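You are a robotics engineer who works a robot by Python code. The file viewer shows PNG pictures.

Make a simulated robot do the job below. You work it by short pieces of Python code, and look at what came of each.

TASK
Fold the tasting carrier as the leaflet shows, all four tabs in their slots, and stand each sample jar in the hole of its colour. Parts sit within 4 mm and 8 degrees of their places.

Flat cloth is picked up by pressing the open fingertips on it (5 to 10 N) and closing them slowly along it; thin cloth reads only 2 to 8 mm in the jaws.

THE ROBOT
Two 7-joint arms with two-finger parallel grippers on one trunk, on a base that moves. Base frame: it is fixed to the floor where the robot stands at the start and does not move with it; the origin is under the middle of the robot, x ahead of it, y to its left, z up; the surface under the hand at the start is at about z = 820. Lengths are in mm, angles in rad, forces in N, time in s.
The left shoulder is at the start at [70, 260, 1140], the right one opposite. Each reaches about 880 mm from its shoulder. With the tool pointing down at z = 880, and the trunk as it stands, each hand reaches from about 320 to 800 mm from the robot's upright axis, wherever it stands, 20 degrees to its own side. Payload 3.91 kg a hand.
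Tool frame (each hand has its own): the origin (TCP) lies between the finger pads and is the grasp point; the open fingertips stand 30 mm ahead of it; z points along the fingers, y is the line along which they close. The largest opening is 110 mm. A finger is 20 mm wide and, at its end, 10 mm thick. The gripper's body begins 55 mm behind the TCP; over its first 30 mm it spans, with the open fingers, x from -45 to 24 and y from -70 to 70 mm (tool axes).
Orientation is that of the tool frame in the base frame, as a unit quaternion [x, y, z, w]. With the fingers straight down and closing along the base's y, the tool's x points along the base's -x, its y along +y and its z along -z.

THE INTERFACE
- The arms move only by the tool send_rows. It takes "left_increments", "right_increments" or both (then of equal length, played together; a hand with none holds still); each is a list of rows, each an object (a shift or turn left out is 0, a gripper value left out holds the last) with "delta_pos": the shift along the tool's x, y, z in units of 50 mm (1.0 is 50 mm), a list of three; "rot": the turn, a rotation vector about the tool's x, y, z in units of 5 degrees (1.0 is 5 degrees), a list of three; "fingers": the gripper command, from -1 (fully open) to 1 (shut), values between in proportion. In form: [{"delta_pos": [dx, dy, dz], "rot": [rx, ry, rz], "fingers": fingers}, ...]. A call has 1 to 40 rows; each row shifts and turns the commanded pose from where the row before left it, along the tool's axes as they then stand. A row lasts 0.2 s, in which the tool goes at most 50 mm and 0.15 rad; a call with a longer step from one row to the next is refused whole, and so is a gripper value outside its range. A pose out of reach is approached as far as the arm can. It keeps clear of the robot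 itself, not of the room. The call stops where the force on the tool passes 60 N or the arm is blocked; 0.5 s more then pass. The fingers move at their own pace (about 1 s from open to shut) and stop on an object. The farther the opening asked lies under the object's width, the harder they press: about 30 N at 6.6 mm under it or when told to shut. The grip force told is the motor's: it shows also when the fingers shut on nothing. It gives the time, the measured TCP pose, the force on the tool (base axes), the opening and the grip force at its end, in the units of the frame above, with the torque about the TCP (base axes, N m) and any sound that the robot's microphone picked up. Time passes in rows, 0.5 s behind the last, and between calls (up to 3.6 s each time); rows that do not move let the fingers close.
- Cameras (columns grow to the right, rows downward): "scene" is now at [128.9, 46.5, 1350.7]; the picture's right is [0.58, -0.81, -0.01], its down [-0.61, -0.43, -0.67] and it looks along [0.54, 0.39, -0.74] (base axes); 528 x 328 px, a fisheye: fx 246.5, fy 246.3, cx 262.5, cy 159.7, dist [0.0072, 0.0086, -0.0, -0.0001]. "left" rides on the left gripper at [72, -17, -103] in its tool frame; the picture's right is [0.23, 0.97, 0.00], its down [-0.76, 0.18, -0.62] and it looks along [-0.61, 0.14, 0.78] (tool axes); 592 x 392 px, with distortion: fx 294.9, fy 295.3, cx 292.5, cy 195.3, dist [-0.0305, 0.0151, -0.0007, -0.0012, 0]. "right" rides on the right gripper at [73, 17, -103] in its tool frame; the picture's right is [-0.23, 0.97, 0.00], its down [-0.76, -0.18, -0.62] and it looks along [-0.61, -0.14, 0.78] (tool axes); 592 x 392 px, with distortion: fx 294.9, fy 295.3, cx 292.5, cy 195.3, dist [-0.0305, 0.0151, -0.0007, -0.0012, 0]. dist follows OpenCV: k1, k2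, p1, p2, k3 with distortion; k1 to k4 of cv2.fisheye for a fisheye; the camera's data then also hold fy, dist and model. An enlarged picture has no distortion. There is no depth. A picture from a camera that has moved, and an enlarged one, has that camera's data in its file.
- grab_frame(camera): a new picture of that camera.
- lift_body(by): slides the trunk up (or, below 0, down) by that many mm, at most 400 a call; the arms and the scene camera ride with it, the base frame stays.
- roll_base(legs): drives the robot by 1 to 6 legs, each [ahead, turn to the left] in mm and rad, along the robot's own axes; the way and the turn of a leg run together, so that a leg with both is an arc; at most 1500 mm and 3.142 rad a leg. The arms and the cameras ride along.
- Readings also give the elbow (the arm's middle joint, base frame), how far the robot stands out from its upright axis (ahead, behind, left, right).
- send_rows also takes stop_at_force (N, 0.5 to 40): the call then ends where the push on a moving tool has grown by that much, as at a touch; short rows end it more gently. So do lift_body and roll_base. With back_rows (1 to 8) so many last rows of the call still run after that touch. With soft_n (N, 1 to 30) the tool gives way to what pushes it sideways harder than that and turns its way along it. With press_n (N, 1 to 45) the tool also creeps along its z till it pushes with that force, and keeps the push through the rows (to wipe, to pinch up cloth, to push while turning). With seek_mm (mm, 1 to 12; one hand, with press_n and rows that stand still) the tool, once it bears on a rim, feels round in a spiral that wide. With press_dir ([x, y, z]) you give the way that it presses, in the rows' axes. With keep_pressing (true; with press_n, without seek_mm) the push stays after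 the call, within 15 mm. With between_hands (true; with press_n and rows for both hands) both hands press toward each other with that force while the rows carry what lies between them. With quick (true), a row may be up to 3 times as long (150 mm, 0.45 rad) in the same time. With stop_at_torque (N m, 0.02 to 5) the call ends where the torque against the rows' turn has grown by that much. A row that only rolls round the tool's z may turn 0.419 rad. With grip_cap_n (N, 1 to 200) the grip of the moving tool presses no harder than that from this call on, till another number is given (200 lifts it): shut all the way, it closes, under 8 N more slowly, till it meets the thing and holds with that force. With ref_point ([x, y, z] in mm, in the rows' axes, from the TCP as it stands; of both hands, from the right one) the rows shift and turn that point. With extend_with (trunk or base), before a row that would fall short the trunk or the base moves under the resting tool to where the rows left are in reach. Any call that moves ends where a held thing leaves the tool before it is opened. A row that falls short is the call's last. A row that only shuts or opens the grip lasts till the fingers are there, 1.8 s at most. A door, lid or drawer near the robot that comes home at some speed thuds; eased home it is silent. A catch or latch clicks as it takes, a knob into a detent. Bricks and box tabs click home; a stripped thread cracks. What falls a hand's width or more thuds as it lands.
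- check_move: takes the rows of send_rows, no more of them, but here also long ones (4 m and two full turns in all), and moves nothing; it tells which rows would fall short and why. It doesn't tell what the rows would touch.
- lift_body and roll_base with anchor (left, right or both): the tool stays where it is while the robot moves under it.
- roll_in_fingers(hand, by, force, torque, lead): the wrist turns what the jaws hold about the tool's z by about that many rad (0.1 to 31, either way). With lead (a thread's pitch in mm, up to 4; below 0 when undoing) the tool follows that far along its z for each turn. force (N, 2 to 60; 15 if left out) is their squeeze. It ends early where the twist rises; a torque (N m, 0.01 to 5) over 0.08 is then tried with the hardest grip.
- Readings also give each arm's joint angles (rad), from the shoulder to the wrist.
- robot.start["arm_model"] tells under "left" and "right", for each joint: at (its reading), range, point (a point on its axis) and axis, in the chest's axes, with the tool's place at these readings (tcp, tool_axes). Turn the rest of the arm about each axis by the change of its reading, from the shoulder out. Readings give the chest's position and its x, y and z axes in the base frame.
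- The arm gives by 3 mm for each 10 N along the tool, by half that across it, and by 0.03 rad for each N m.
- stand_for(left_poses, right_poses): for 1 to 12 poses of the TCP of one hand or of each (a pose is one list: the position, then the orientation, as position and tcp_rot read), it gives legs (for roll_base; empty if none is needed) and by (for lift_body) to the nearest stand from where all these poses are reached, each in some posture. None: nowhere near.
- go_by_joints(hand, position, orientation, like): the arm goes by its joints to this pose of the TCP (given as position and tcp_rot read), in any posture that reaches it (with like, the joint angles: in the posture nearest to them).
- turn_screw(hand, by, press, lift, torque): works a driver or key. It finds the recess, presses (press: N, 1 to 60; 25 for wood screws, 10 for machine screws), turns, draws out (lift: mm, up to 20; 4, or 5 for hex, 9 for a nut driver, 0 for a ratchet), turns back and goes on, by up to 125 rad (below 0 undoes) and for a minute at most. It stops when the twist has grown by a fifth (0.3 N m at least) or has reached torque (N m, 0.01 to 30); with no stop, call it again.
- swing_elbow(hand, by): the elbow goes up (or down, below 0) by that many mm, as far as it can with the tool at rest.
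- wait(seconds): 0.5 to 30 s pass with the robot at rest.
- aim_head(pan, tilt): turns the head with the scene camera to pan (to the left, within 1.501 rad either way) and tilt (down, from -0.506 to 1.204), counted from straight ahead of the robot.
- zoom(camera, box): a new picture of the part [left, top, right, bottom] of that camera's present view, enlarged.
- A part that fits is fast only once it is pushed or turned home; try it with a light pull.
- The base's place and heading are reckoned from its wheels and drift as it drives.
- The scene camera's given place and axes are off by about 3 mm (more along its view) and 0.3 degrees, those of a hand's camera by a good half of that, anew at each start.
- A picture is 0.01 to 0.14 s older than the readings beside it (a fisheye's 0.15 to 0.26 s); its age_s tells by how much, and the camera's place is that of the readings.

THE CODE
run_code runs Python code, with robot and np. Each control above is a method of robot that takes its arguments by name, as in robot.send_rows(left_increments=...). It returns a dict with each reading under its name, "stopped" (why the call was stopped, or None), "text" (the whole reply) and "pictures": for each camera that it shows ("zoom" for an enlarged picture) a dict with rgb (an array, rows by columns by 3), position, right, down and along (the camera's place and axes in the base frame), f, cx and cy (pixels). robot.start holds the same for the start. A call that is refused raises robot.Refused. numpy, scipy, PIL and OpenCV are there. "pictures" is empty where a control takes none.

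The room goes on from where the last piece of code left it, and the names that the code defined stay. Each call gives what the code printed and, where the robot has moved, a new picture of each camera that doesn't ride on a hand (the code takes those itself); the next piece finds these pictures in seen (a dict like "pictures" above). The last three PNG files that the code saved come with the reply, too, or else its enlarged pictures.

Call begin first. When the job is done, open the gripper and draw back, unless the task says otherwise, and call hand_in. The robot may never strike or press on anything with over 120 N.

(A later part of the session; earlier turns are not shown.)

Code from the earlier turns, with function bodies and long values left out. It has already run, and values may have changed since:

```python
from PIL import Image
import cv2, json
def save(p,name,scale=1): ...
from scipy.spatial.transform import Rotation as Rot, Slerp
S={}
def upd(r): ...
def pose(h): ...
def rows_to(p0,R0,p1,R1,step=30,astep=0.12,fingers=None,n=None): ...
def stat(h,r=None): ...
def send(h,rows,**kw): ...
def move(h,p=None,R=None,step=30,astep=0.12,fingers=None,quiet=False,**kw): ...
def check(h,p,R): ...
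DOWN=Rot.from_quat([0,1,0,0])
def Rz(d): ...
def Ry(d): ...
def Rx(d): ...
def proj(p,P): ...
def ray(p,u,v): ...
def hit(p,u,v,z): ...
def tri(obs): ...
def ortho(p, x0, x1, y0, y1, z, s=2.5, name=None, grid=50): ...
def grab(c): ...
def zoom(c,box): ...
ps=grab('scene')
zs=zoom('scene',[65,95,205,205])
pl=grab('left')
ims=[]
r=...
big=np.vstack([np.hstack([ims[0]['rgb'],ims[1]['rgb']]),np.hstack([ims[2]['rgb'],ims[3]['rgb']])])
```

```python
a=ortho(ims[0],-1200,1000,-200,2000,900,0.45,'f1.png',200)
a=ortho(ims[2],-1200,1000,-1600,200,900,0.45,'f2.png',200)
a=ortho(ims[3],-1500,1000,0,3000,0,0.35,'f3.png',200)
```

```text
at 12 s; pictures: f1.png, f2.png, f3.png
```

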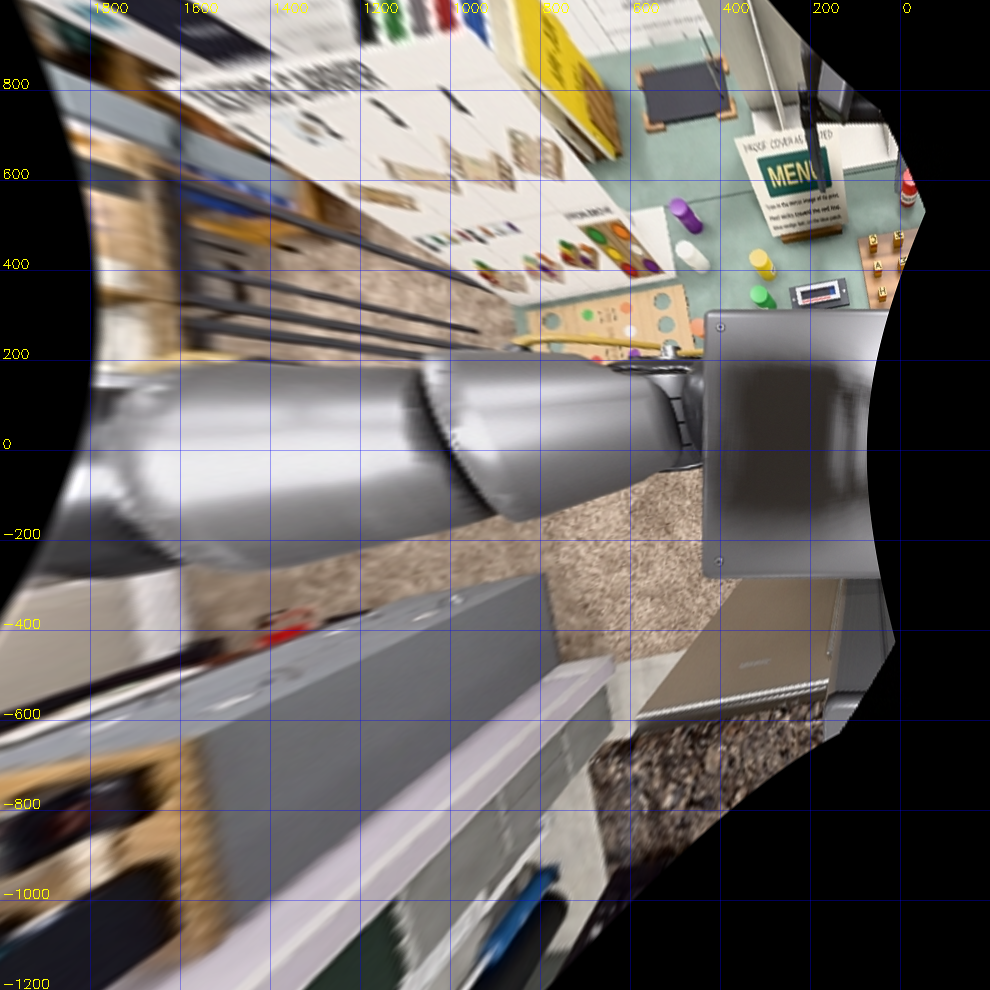

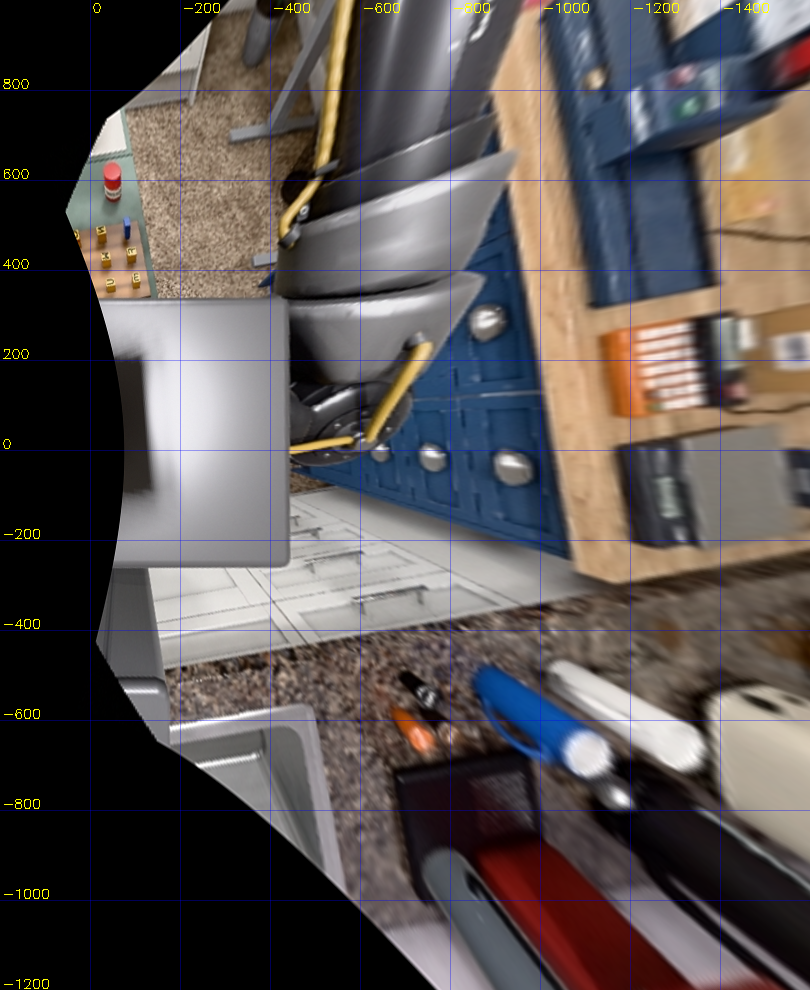

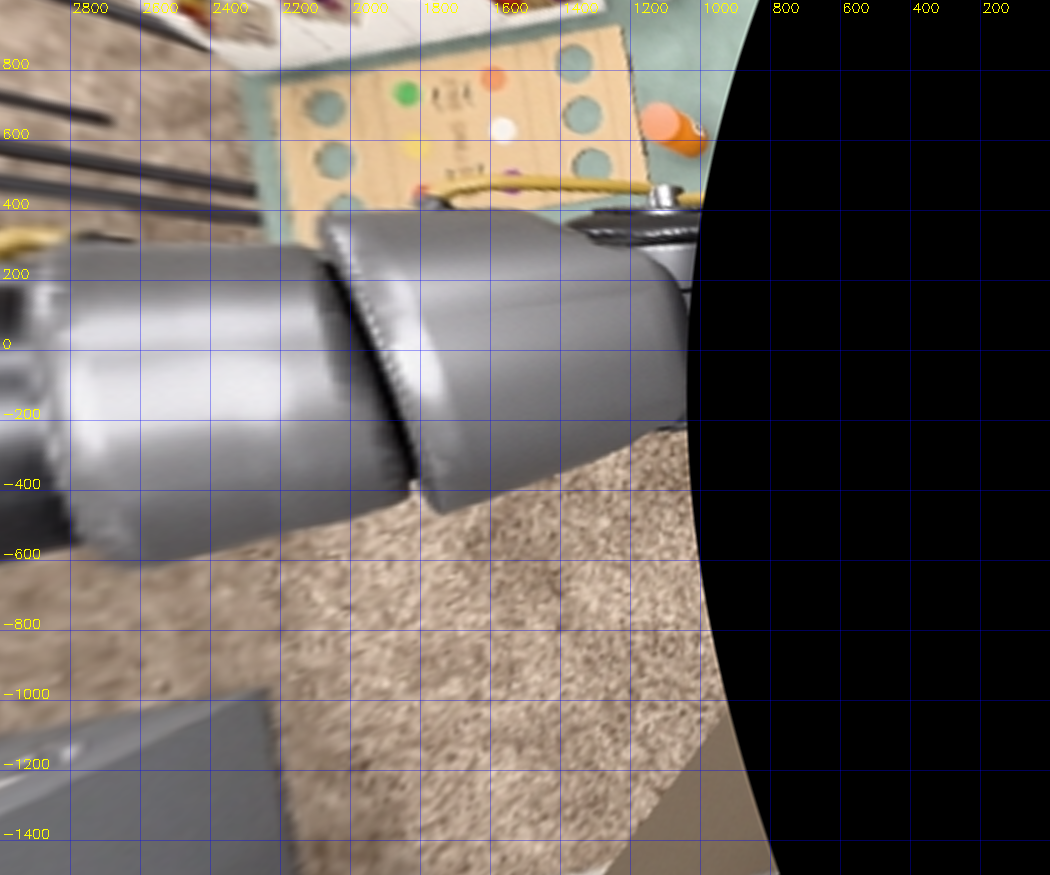

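```python
r=upd(robot.aim_head(pan=-0.1,tilt=0.85))
move('right',[470,60,1130])
move('right',[560,-30,1100])
pr=grab('right'); ps=grab('scene')
uv=proj(ps,[655,-30,850]); zs=zoom('scene',[uv[0]-28,uv[1]-28,uv[0]+28,uv[1]+28]); save(zs,'z1.png',1.5)
uv=proj(pr,[655,-30,850]); zr=zoom('right',[uv[0]-50,uv[1]-50,uv[0]+50,uv[1]+50]); save(zr,'z2.png',1.5); print(zr['rgb'].shape)
save(pr,'r.png',2)
```

```text
right p [ 467.4   59.3 1130. ] z [-0.002, 0.002, -1.0] y [-0.002, 1.0, 0.002] F [-0.6, -0.2, 0.0] w 110.1 g 0.1 t 15.2  
right p [ 559.1  -30.7 1101.9] z [-0.002, 0.002, -1.0] y [-0.002, 1.0, 0.002] F [0.3, 0.1, 0.7] w 110.1 g 0.1 t 16.7  
(393, 592, 3)
at 17 s; pictures: scene, z1.png, z2.png, r.png
```

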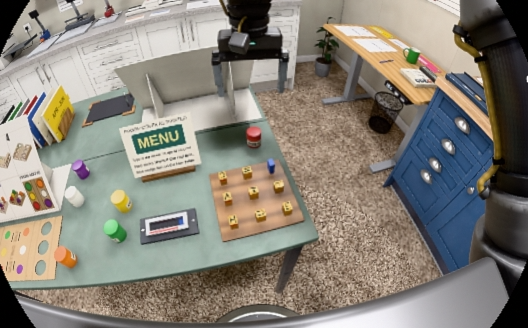

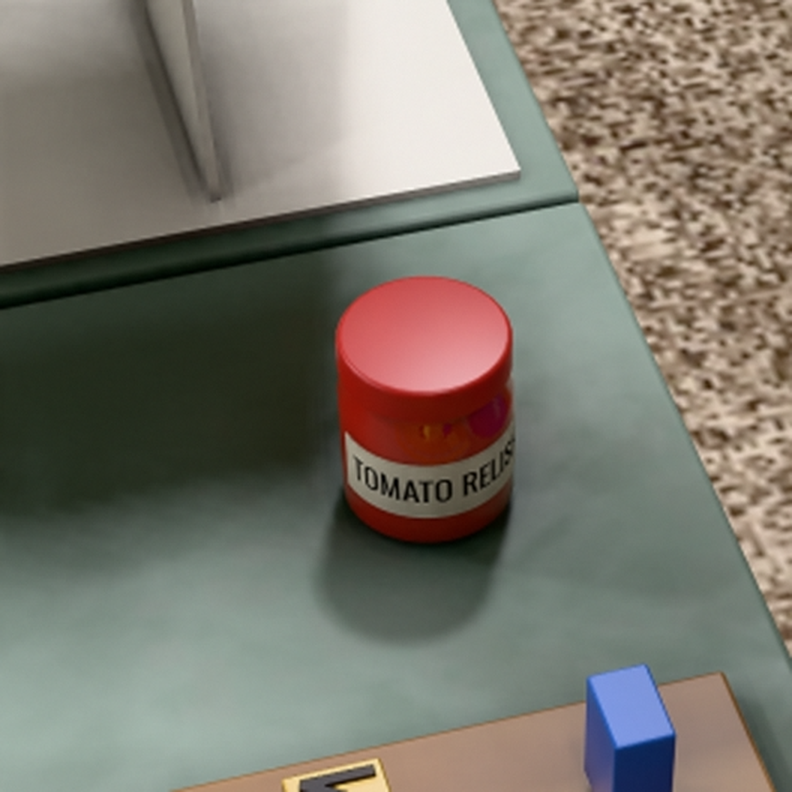

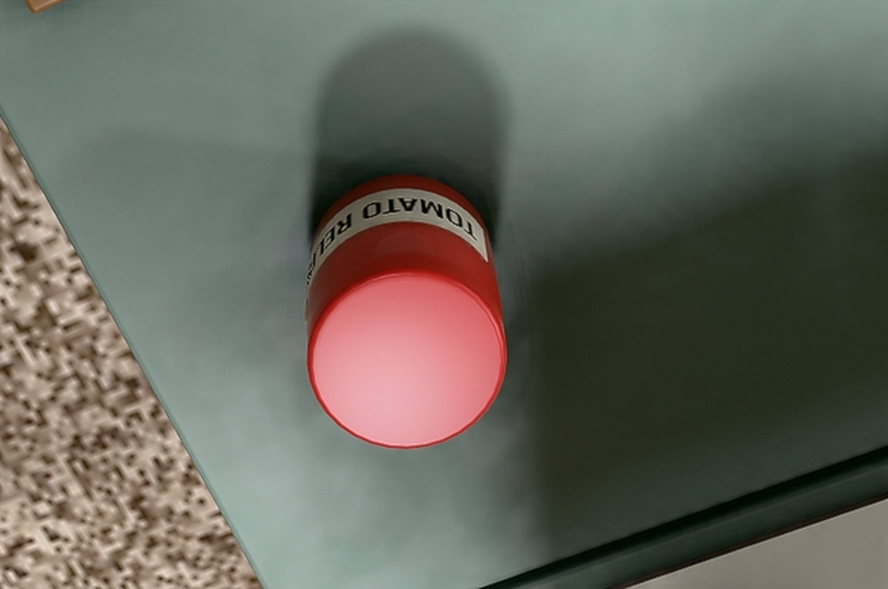

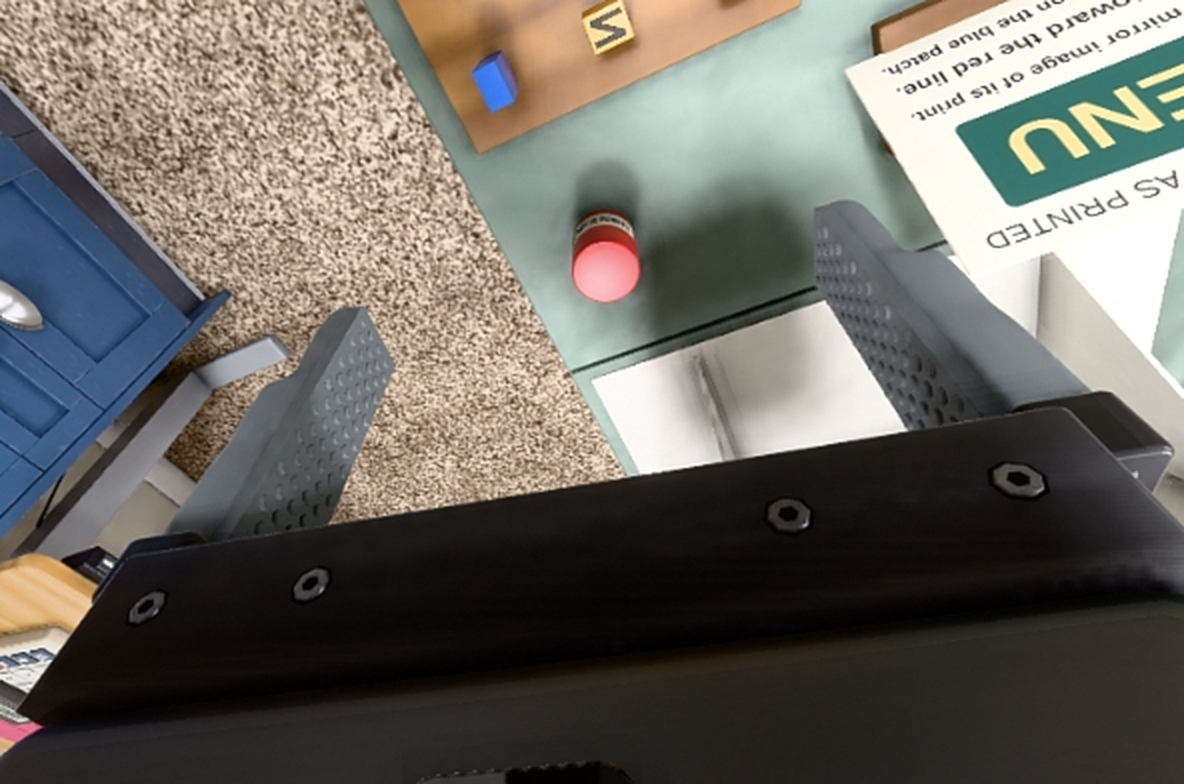

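```python
X,e=tri([(zs,424/1.5,335/1.5),(zr,407/1.5,359/1.5)]); print(X,e)
for z in (870,875,880,885): print(z,hit(zs,424/1.5,335/1.5,z),hit(zr,407/1.5,359/1.5,z), np.linalg.norm(hit(zr,307/1.5,359/1.5,z)-hit(zr,507/1.5,359/1.5,z)))
print('base front',hit(zs,428/1.5,543/1.5,820),hit(zr,403/1.5,175/1.5,820))
print('corner',tri([(zs,520/1.5,171/1.5),(pr,592/2,378/2)]))
z2=zoom('scene',[100,0,300,160]); save(z2,'z1.png',2)
save(robot.start['pictures']['scene'],'s0.png',2.5)
```

```text
[657.4 -38.  870.5] [1.7, 1.7]
870 [657.7 -36.3 870. ] [657.8 -39.8 870. ] 42.6667871600474
875 [652.3 -36.  875. ] [655.3 -39.4 875. ] 42.029398645556135
880 [647.  -35.7 880. ] [652.7 -39.  880. ] 41.39201013106483
885 [641.6 -35.4 885. ] [650.2 -38.6 885. ] 40.75462161657352
base front [637.4 -34.4 820. ] [637.6 -35.  820. ]
corner (array([772.2, -72.2, 822.8]), [1.7, 1.7])
at 17 s; pictures: z1.png, s0.png
```

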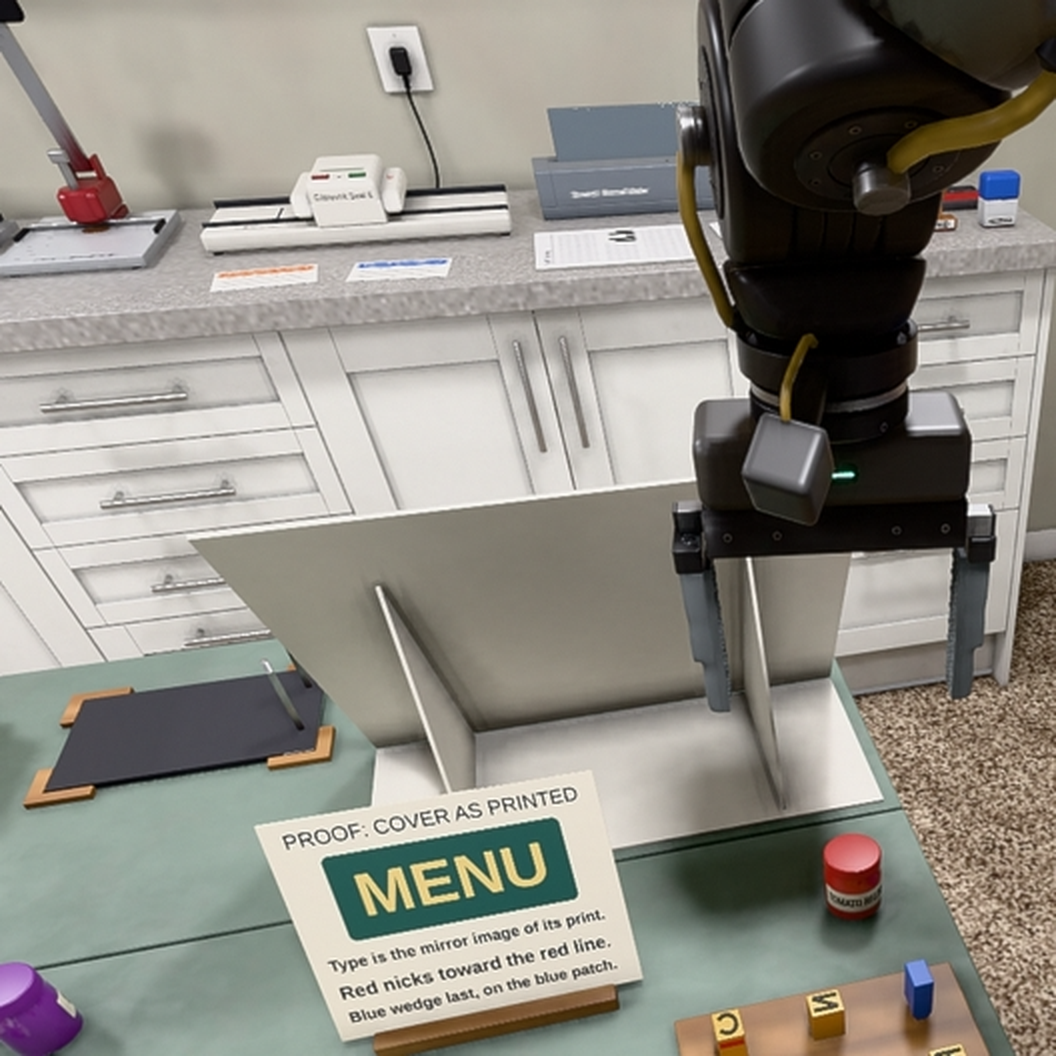

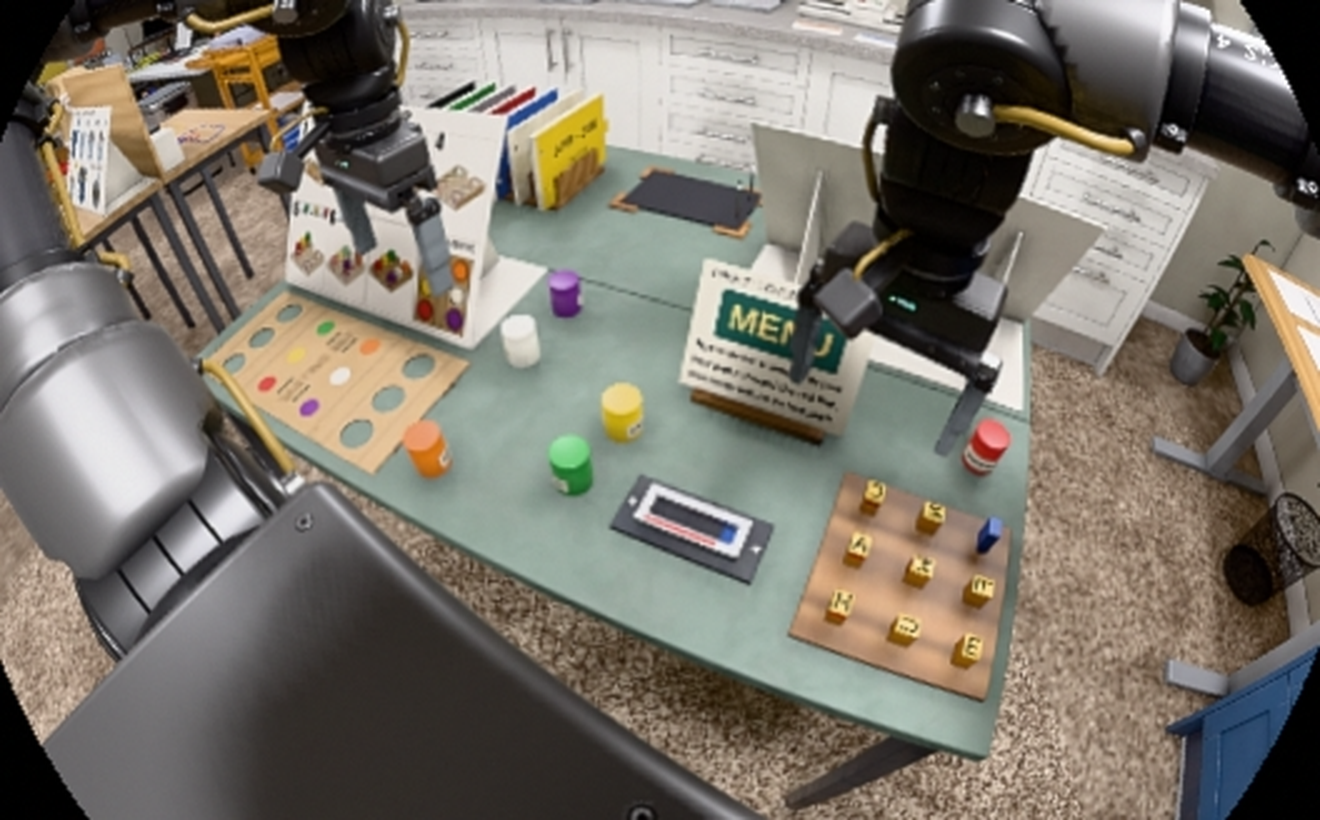

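```python
def fing(w): return float(np.clip(1-2*w/110,-1,1))
print(check('right',[658,-38,875],DOWN))
move('right',[640,-38,1000],DOWN,fingers=fing(75))
move('right',[658,-38,930],DOWN)
pr=grab('right'); save(pr,'r.png',2)
ortho(pr,608,708,-88,12,870,6,'o.png',10);
```

```text
right hand would fall short: row 2, 3, 4, 5 (row 2: joint 3, 7 at its end (1 is at the shoulder); short by 38.0 mm and 0.0 rad; another posture of the arm reaches the last pose; with extend_with the robot looks for a place from which the rows are in reach)
right p [ 577.7  -33.1 1073.2] z [0.008, 0.008, -1.0] y [0.006, 1.0, 0.008] F [-0.1, -0.1, 0.4] w 75.1 g 0.0 t 18.3  
  >> right hand out of reach, approached as far as the arm can: row 2 (row 2: joint 3, 7 at its end (1 is at the shoulder); short by 18.0 mm and 0.0 rad)
right p [ 582.2  -31.7 1063.5] z [0.008, 0.008, -1.0] y [0.006, 1.0, 0.008] F [0.0, -0.1, -0.5] w 75.1 g 0.0 t 19.1  
  >> right hand out of reach, approached as far as the arm can: row 1 (row 1: joint 3, 7 at its end (1 is at the shoulder); short by 17.0 mm and 0.0 rad)
at 19 s; pictures: scene, r.png, o.png
```

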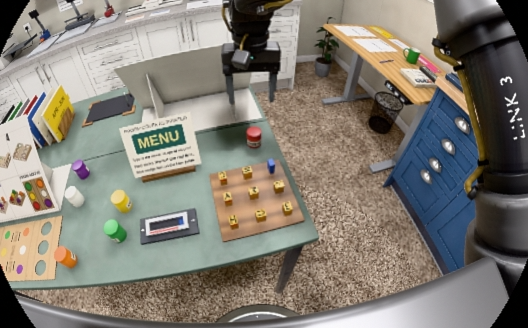

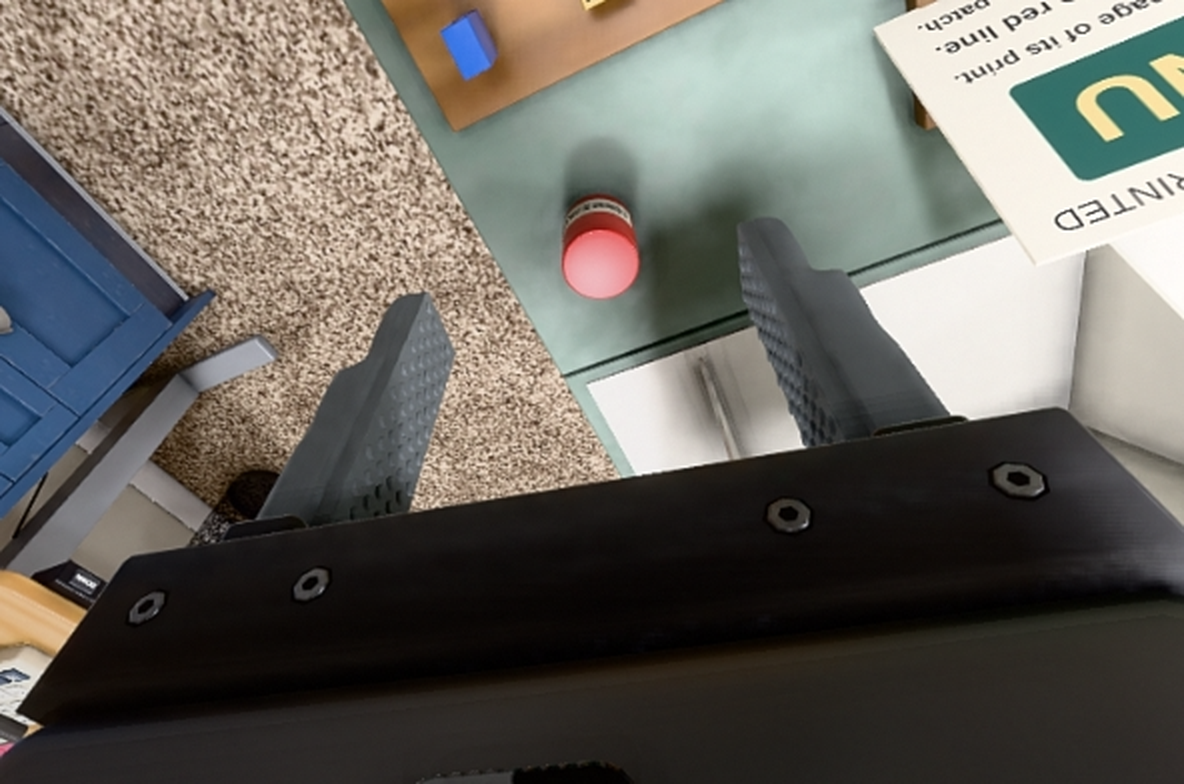

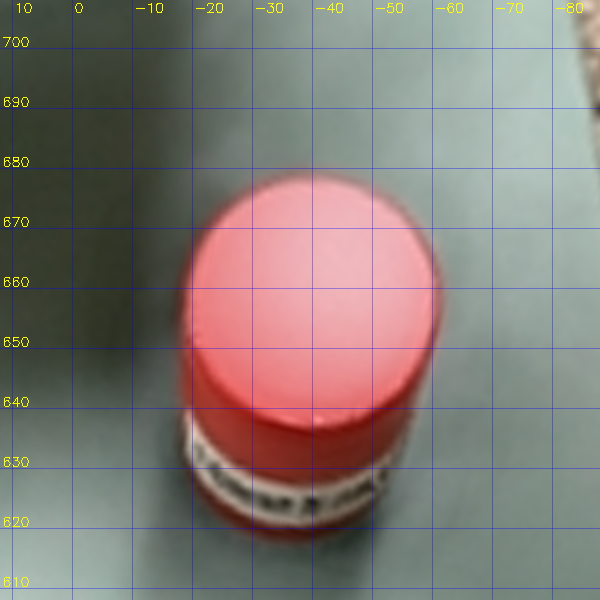

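```python
from scipy.optimize import least_squares
AM=robot.start['arm_model']
def chest():
    return np.array(S['chest position'],float), np.array(S['chest axes'],float).T
def rod(a,t):
    K=np.array([[0,-a[2],a[1]],[a[2],0,-a[0]],[-a[1],a[0],0]]); return np.eye(3)+np.sin(t)*K+(1-np.cos(t))*K@K
MD={h:dict(at=np.array(AM[h]['at']),rng=np.array(AM[h]['range']),pt=np.array(AM[h]['point']),ax=np.array([np.array(a)/np.linalg.norm(a) for a in AM[h]['axis']]),tcp=np.array(AM[h]['tcp']),R=np.array(AM[h]['tool_axes']).T) for h in('left','right')}
def fk(h,q,ch=None,full=False):
    m=MD[h]; cp,cR=ch or chest()
    R=cR.copy();t=cp.copy();pts=[];axs=[]
    for i in range(7):
        pts.append(R@m['pt'][i]+t); axs.append(R@m['ax'][i])
        Ri=rod(m['ax'][i],q[i]-m['at'][i]); t=t+R@(m['pt'][i]-Ri@m['pt'][i]); R=R@Ri
    p=R@m['tcp']+t; Rt=R@m['R']
    return (p,Rt,np.array(pts),np.array(axs)) if full else (p,Rt)
def ik(h,p,R,q0,ch=None,margin=0.05,it=60,center=0.0):
    m=MD[h]; lo=m['rng'][:,0]+margin; hi=m['rng'][:,1]-margin; q=np.clip(np.array(q0,float),lo,hi); Rm=R.as_matrix(); mid=(lo+hi)/2; half=(hi-lo)/2
    for k in range(it):
        pp,RR,pts,axs=fk(h,q,ch,True)
        e=np.r_[(np.array(p)-pp)/300,cv2.Rodrigues(Rm@RR.T)[0].ravel()]
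        J=np.vstack([np.cross(axs,pp-pts).T/300,axs.T])
        free=np.ones(7,bool)
        for _ in range(3):
            Jf=J*free; Ji=Jf.T@np.linalg.inv(Jf@Jf.T+1e-4*np.eye(6)); dq=Ji@e
            if center and k<it-5:
                g=-center*((q-mid)/half)**5/half*free; dq=dq+(np.eye(7)-Ji@Jf)@g
            bad=((q<=lo+1e-9)&(dq<0))|((q>=hi-1e-9)&(dq>0))
            if not (bad&free).any():break
            free&=~bad
        s=np.abs(dq).max(); 
        if s>0.3: dq*=0.3/s
        q=np.clip(q+dq,lo,hi)
        if s<1e-4:break
    pp,RR=fk(h,q,ch); return q,np.linalg.norm(np.array(p)-pp)+300*np.linalg.norm(cv2.Rodrigues(Rm@RR.T)[0])
def marg(h,q): r=MD[h]['rng']; return np.minimum(q-r[:,0],r[:,1]-q)
def iks(h,p,R,n=30,ch=None,seed=0):
    rs=np.random.RandomState(seed); r=MD[h]['rng']; out=[]
    for i in range(n):
        q,e=ik(h,p,R,rs.uniform(r[:,0],r[:,1]),ch,center=0.3)
        if e<1 and all(np.abs(q-o).max()>0.3 for o in out): out.append(q)
    return sorted(out,key=lambda q:-marg(h,q).min())
def Q(h): return np.array(S[h+'_joint angles'])
for h in('left','right'): print(fk(h,Q(h))[0],S[h+'_position'],np.round(Q(h),2).tolist())
for yaw in (0,30,60,90,-30,180):
    print(yaw)
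    for q in iks('right',[658,-38,875],Rz(yaw)*DOWN,12): print('  ',np.round(q,2).tolist(),round(marg('right',q).min(),2),fk('right',q,None,True)[2][3])
print(check('right',[658,-38,875],Rz(-30)*DOWN));print(check('right',[658,-38,875],Rz(30)*DOWN))
```

```text
[ 241.3  576.9 1226.7] [252.8, 577.3, 1226.3] [0.29, 2.57, -0.28, 1.8, -1.46, 0.96, 1.56]
[ 571.7  -31.2 1068. ] [582.2, -31.7, 1063.5] [2.4, -0.17, -2.53, 1.41, -0.52, 0.93, -3.0]
0
   [1.35, -0.24, 0.0, 0.22, -1.39, -1.63, 1.62] 0.07 [ 436.4 -170.2 1089.6]
30
   [1.35, -0.24, -0.0, 0.22, -1.39, -1.62, 1.1] 0.07 [ 436.4 -170.2 1089.9]
60
   [1.35, -0.24, -0.0, 0.22, -1.39, -1.62, 0.58] 0.07 [ 436.4 -170.2 1090. ]
90
   [1.76, -0.24, -2.37, 0.73, -1.07, 0.73, 1.09] 0.16 [ 431.1 -149.1 1185.2]
   [1.35, -0.24, -0.0, 0.22, -1.39, -1.62, 0.05] 0.07 [ 436.4 -170.3 1090. ]
-30
   [1.82, -0.24, -2.52, 0.85, -0.85, 0.8, -2.9] 0.05 [ 429.1 -152.1 1203.9]
180
   [1.76, -0.24, -2.38, 0.74, -1.06, 0.74, -0.47] 0.16 [ 431.  -149.1 1185.6]
   [1.61, -0.35, 2.33, 0.26, 1.39, 0.73, 1.61] 0.05 [ 434.3 -150.2 1133.2]
every row is in reach
right hand would fall short: row 1, 2, 3, 4 (row 1: joint 3, 7 at its end (1 is at the shoulder); short by 48.0 mm and 0.14 rad; another posture of the arm reaches the last pose; with extend_with the robot looks for a place from which the rows are in reach)
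at 19 s; pictures: scene
```

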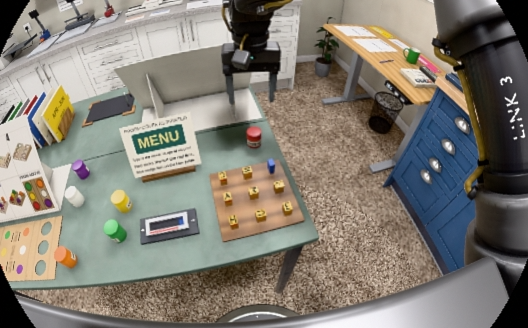

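```python
Rg=Rz(-35)*DOWN
print(check('right',[658,-39.5,875],Rg))
r=move('right',[600,-35,1040],Rg)
r=move('right',[658,-39.5,935],Rg)
pr=grab('right'); save(pr,'r.png',2)
ortho(pr,608,708,-88,12,870,6,'o.png',10);print(S['right_joint angles'])
```

```text
every row is in reach
right p [ 600.4  -35.3 1039.8] z [0.003, 0.001, -1.0] y [0.576, 0.817, 0.003] F [0.5, 0.5, 0.4] w 75.1 g 0.1 t 20.8  
right p [659.6 -39.3 934.3] z [-0.008, 0.0, -1.0] y [0.571, 0.821, -0.004] F [0.3, -0.4, -0.1] w 75.1 g 0.0 t 22.1  
[1.981, -0.223, -2.543, 0.986, -0.768, 0.876, -2.721]
at 22 s; pictures: scene, r.png, o.png
```

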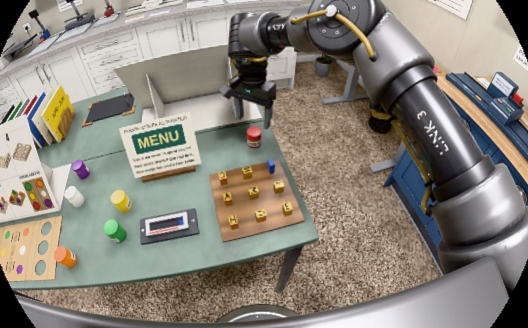

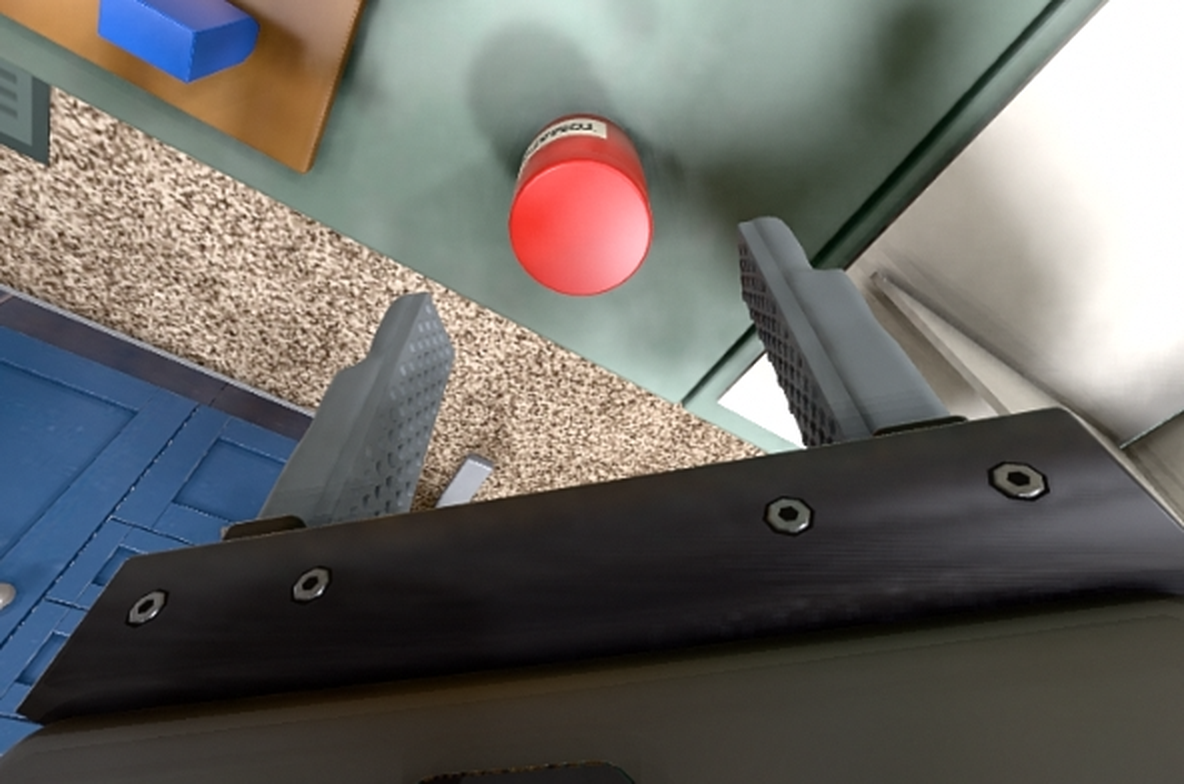

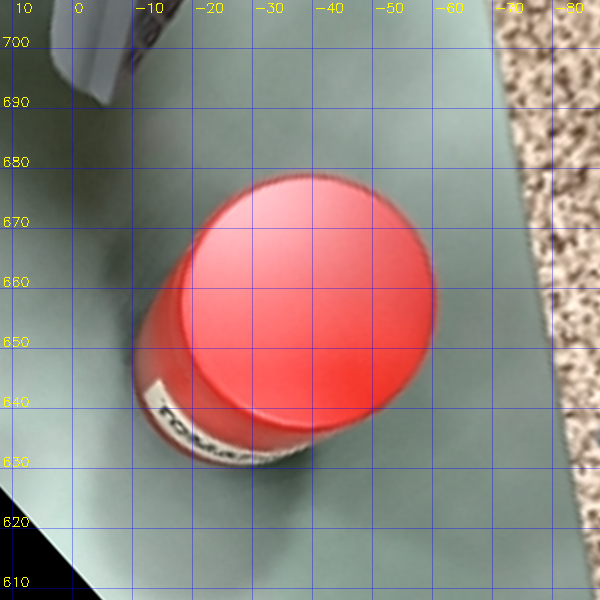

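```python
r=move('right',[658,-39,876],Rg,step=15,stop_at_force=6)
r=send('right',[{'fingers':1}],grip_cap_n=15); stat('right'); print(r['text'][-400:])
pr=grab('right'); save(pr,'r.png',1.5)
if 38<S['right_grip_width']<46:
    move('right',[655,-39,930],Rg,step=15)
    move('right',[520,-60,1080],Rg)
    move('right',[400,-150,1120],Rg)
pr=grab('right'); save(pr,'r2.png',1.5); print(S['stands out'],S['right_joint angles'])
```

```text
right p [658.5 -40.2 878.1] z [-0.003, -0.003, -1.0] y [0.578, 0.816, -0.004] F [0.5, 0.6, 0.4] w 75.1 g 0.0 t 25.0  
right p [657.1 -38.9 878. ] z [0.003, -0.005, -1.0] y [0.576, 0.817, -0.003] F [-0.4, -0.5, 1.7] w 41.9 g 14.5 t 26.9  
742, 0.768, -2.697]
right_elbow: [427.0, -159.3, 1229.5]
right joints allow a turn about the tool's z of: [6.283, -0.175]
trunk travel left (down, up): [-650.0, 290.0]
robot x, y, heading: [-1.3, 1.3, 0.001]
stands out: [709.0, 284.0, 646.0, 328.0]
chest position: [13.2, 1.0, 1141.2]
chest axes: [[0.9999, 0.0, -0.0106], [0.0, 1.0, -0.0002], [0.0106, 0.0002, 0.9999]]
head pan, tilt: [-0.101, 0.852]
right p [655.2 -39.7 929.6] z [0.0, -0.006, -1.0] y [0.576, 0.817, -0.005] F [-0.3, -0.1, -1.2] w 41.9 g 14.4 t 28.2  
right p [ 518.9  -61.3 1081.3] z [0.001, 0.002, -1.0] y [0.572, 0.82, 0.002] F [0.2, 0.1, -1.1] w 41.9 g 14.4 t 30.2  
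right p [ 399.6 -150.2 1119. ] z [-0.001, 0.003, -1.0] y [0.572, 0.82, 0.001] F [0.9, -0.4, -1.8] w 41.9 g 14.5 t 32.1  
[452.0, 284.0, 647.0, 446.0] [2.599, 0.38, -2.042, 2.175, -0.97, 0.74, -2.302]
at 32 s; pictures: scene, r.png, r2.png
```

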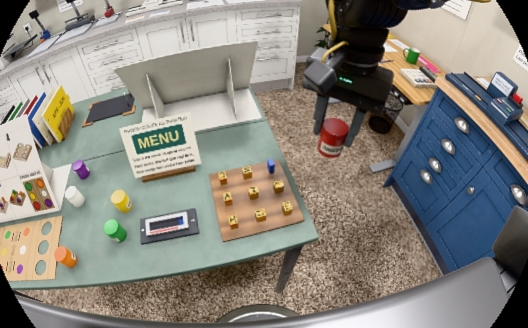

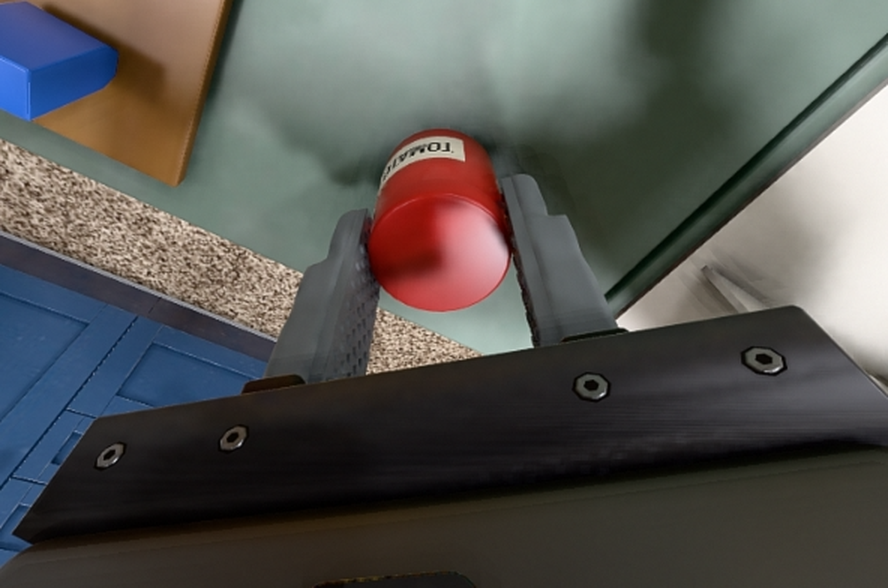

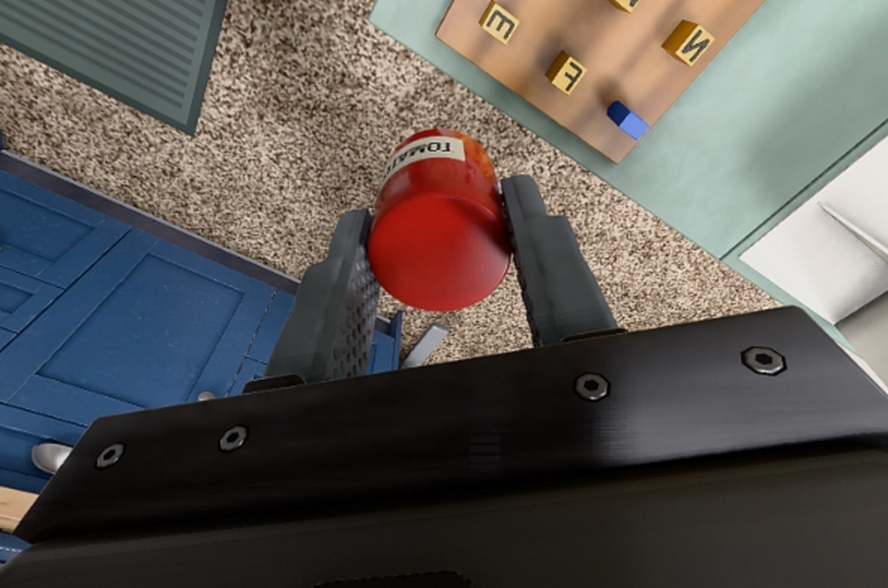

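```python
W0,W1,W2,W3=84.2,30.5,66.0,28.5
def wing(a1,a2,a3,g=14.5):
    # returns outward coordinate, height, total angle of the grip point (left wing sense)
    a=np.radians(np.cumsum([a1,a2,a3])); L=np.array([W1,W2,g])
    return W0+(L*np.cos(a)).sum(),(L*np.sin(a)).sum(),a1+a2+a3
# level tool: z=+x ; x_tool = s*y
def level(s):  # s=+1: tool x along +y
    z=np.array([1.,0,0]);x=np.array([0,s,0.]);return Rot.from_matrix(np.c_[x,np.cross(z,x),z])
seq=[(0,0,t) for t in range(0,91,15)]+[(0,t,90) for t in range(15,91,15)]+[(t,90,90) for t in range(15,91,15)]
def evalpath(h,side,u0,dz,s,v0=0):
    ch=(np.array([23,0,1140.+dz]),np.eye(3)); res=[]
    def P(a):
        o,z,t=wing(*a); return np.array([275-u0,side*o-v0,822+z]),Rx(side*t)*level(s)
    p,R=P(seq[9])
    for q0 in iks(h,p,R,10,ch):
        m=9;ok=True;qs={}
        for rng in (range(9,-1,-1),range(9,len(seq))):
            q=q0
            for i in rng:
                q,e=ik(h,*P(seq[i]),q,ch,center=0.2,it=25); qs[i]=q
                if e>2: ok=False;break
                m=min(m,marg(h,q).min())
            if not ok:break
        if ok: res.append((round(m,2),np.round(qs[0],2).tolist(),np.round(qs[len(seq)-1],2).tolist(),fk(h,qs[0],ch,True)[2][3],fk(h,qs[len(seq)-1],ch,True)[2][3]))
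    return sorted(res,key=lambda r:-r[0])
for u0 in (-120,-180,-240):
  for dz in (0,-120):
    for s in (1,-1):
        r=evalpath('left',1,u0,dz,s); print(u0,dz,s,r[0] if r else None)
```

```text
-120 0 1 None
-120 0 -1 None
-120 -120 1 None
-120 -120 -1 None
-180 0 1 None
-180 0 -1 None
-180 -120 1 None
-180 -120 -1 None
-240 0 1 None
-240 0 -1 None
-240 -120 1 None
-240 -120 -1 None
at 32 s; pictures: none, as the robot has not moved
```

```python
for u0,dz in ((-180,0),(-180,-200),(-300,-100),(-400,-100)):
  ch=(np.array([23,0,1140.+dz]),np.eye(3))
  for y in (195,18):
    print(u0,dz,y)
    for q in iks('left',[275-u0,y,830],level(1),16,ch)[:4]: print('   ',np.round(q,2).tolist(),round(marg('left',q).min(),2),fk('left',q,ch,True)[2][3])
m=MD['left'];print(np.linalg.norm(np.diff(np.vstack([m['pt'],m['tcp']]),axis=0),axis=1))
```

```text
-180 0 195
    [-0.32, 0.18, -0.52, 2.22, 0.57, -0.25, -1.73] 0.29 [ -6.8 313.2 773.3]
    [-0.43, -0.14, -0.14, 2.22, 0.07, -0.24, -1.77] 0.26 [-42.5 202.7 784.3]
-180 0 18
    [-0.22, -0.16, -0.85, 1.96, 0.8, -0.06, -2.02] 0.24 [ 23.9 174.9 773.1]
-180 -200 195
-180 -200 18
-300 -100 195
    [0.13, 0.17, -0.54, 2.19, 0.66, -0.66, -1.76] 0.33 [159.8 309.5 670.7]
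    [1.5, 0.5, -2.08, 2.18, -0.99, -1.92, 1.43] 0.09 [ 425.   416.2 1002.9]
-300 -100 18
    [0.27, -0.16, -0.92, 1.9, 1.07, -0.45, -2.04] 0.24 [201.9 175.  689. ]
    [1.35, 0.13, -1.87, 1.93, -0.7, -1.95, 0.97] 0.06 [449.8 281.4 951.7]
-400 -100 195
    [0.36, 0.19, -0.52, 1.87, 0.52, -0.62, -1.52] 0.6 [240.5 317.9 699.2]
    [1.75, 0.15, -2.52, 1.82, -1.11, -1.58, 2.04] 0.05 [ 455.7  298.9 1085.4]
-400 -100 18
    [1.56, 0.03, -2.1, 1.61, -0.72, -1.59, 1.25] 0.41 [ 459.8  242.6 1021.9]
    [0.56, -0.07, -0.97, 1.57, 1.01, -0.57, -1.65] 0.33 [299.1 207.4 732.5]
[ 72.4 113.5 266.7 234.1  77.5  55.  135. ]
at 32 s; pictures: none, as the robot has not moved
```

```python
move('left',[300,480,1200],Rz(-90)*DOWN)
move('left',[260,500,1200],Rz(-178)*DOWN)
pl=grab('left'); save(pl,'l.png',2); ortho(pl,-900,500,-300,1400,0,0.6,'f.png',100); print(S['left_joint angles'],S['stands out'])
```

```text
left p [ 301.3  481.1 1202.3] z [0.001, 0.004, -1.0] y [1.0, -0.0, 0.001] F [0.3, -1.0, -0.5] w 110.2 g 0.0 t 36.1  
left p [ 258.   500.4 1199.5] z [-0.002, -0.002, -1.0] y [0.036, -0.999, 0.002] F [-0.6, 0.1, 0.3] w 110.2 g 0.0 t 39.3  
[0.368, 2.566, -0.134, 2.11, -1.285, 0.958, -1.11] [452.0, 284.0, 572.0, 447.0]
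at 39 s; pictures: scene, l.png, f.png
```

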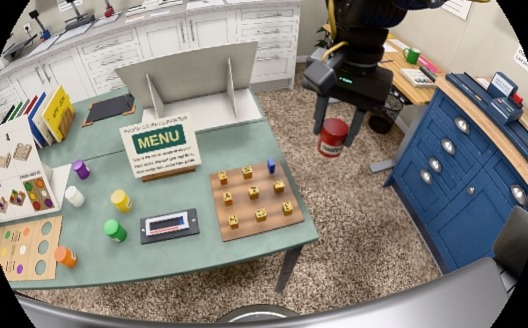

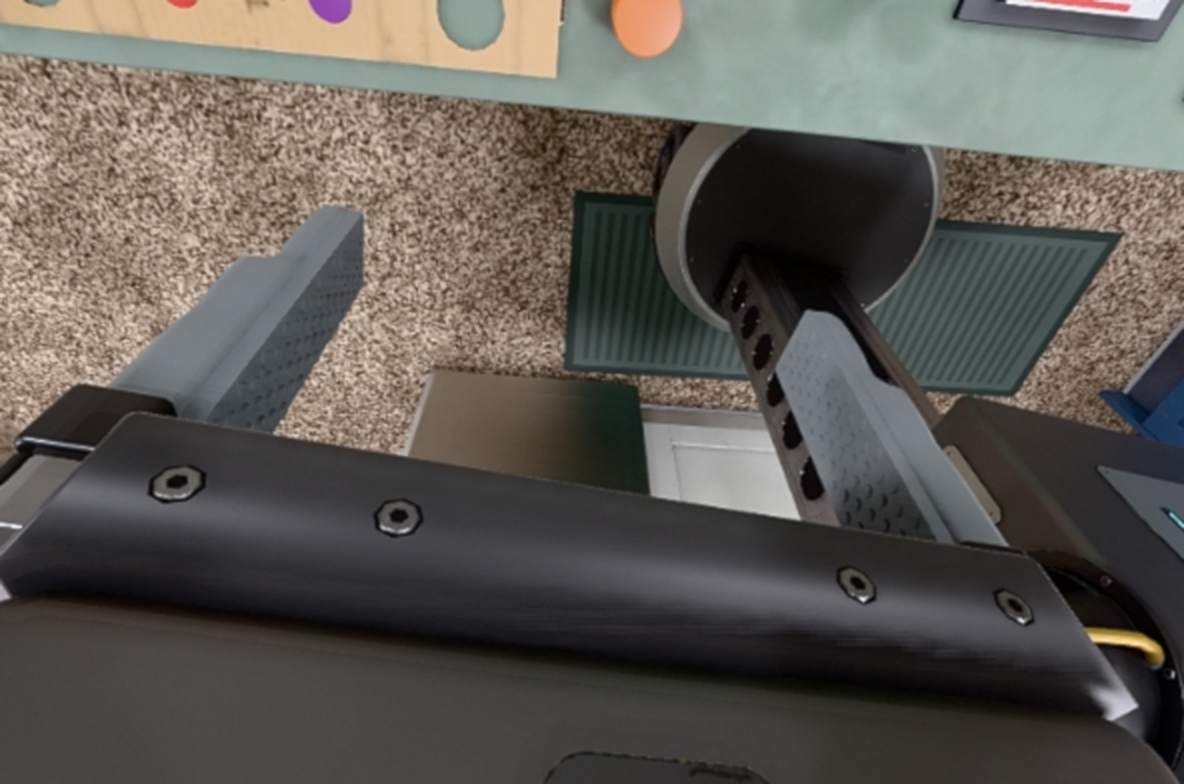

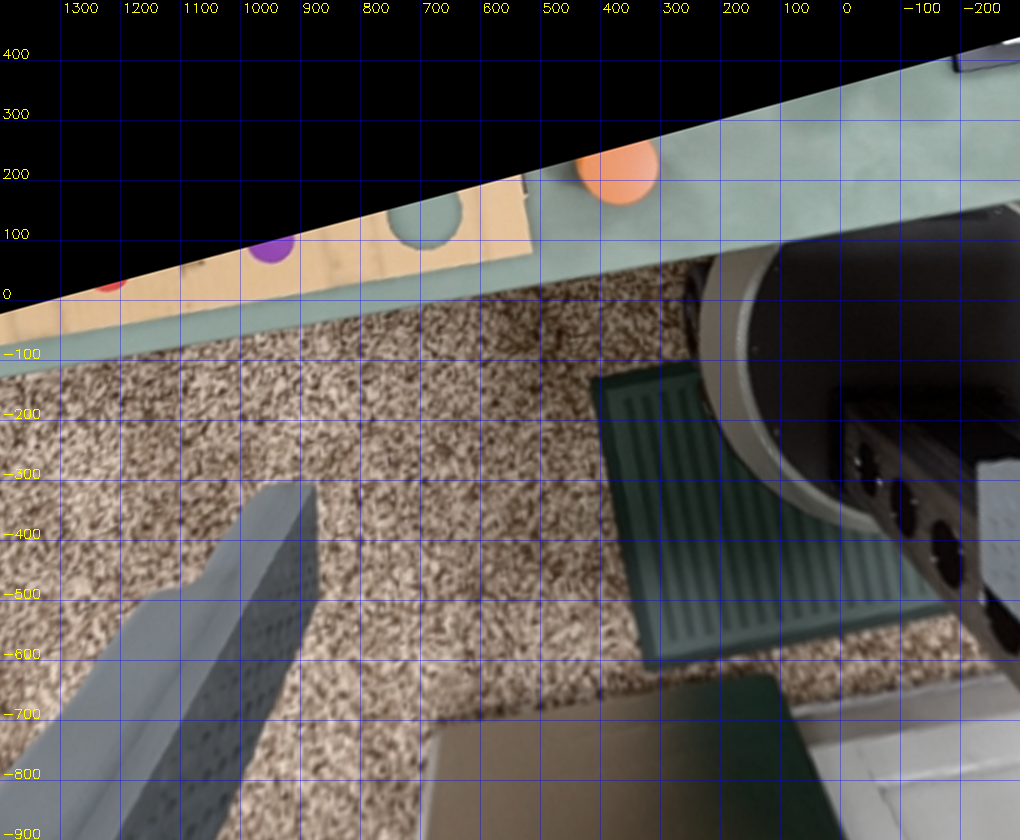

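```python
r=upd(robot.roll_base(legs=[[-100,0],[0,-1.391]])); print(r['stopped'],S['robot x, y, heading'])
if not r['stopped']:
    r=upd(robot.roll_base(legs=[[-663,0]])); print(r['stopped'],S['robot x, y, heading'])
    r=upd(robot.aim_head(pan=1.4,tilt=0.85)); stat('right');stat('left')
```

```text
None [-94.4, -0.8, -1.391]
None [-222.1, 654.2, -1.398]
right p [-299.7  233.1 1116.1] z [0.003, -0.001, -1.0] y [0.906, -0.424, 0.003] F [0.3, -1.0, -1.1] w 41.9 g 13.9 t 50.7  
left p [ 318.9  484.7 1198. ] z [-0.001, -0.004, -1.0] y [-0.977, -0.211, 0.002] F [-0.1, 0.2, -0.2] w 110.2 g 0.0 t 50.7
at 51 s; pictures: scene
```

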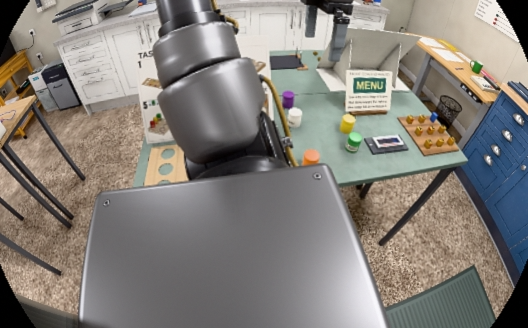

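```python
r=upd(robot.roll_base(legs=[[0,1.398+0.179]])); print(r['stopped'],S['robot x, y, heading'])
r=upd(robot.aim_head(pan=0,tilt=0.95)); stat('right');stat('left')
ps=grab('scene'); ortho(ps,100,700,100,1050,820,1.3,'o.png',50);
```

```text
None [-218.2, 647.0, 0.208]
right p [ 201.   583.7 1116.1] z [0.001, 0.004, -1.0] y [0.399, 0.917, 0.004] F [0.1, -0.2, -1.6] w 41.9 g 14.5 t 56.7  
left p [ -66.2 1192.9 1198. ] z [0.002, 0.0, -1.0] y [0.236, -0.972, 0.0] F [-0.1, -0.2, 0.4] w 110.2 g 0.0 t 56.7
at 57 s; pictures: scene, o.png
```

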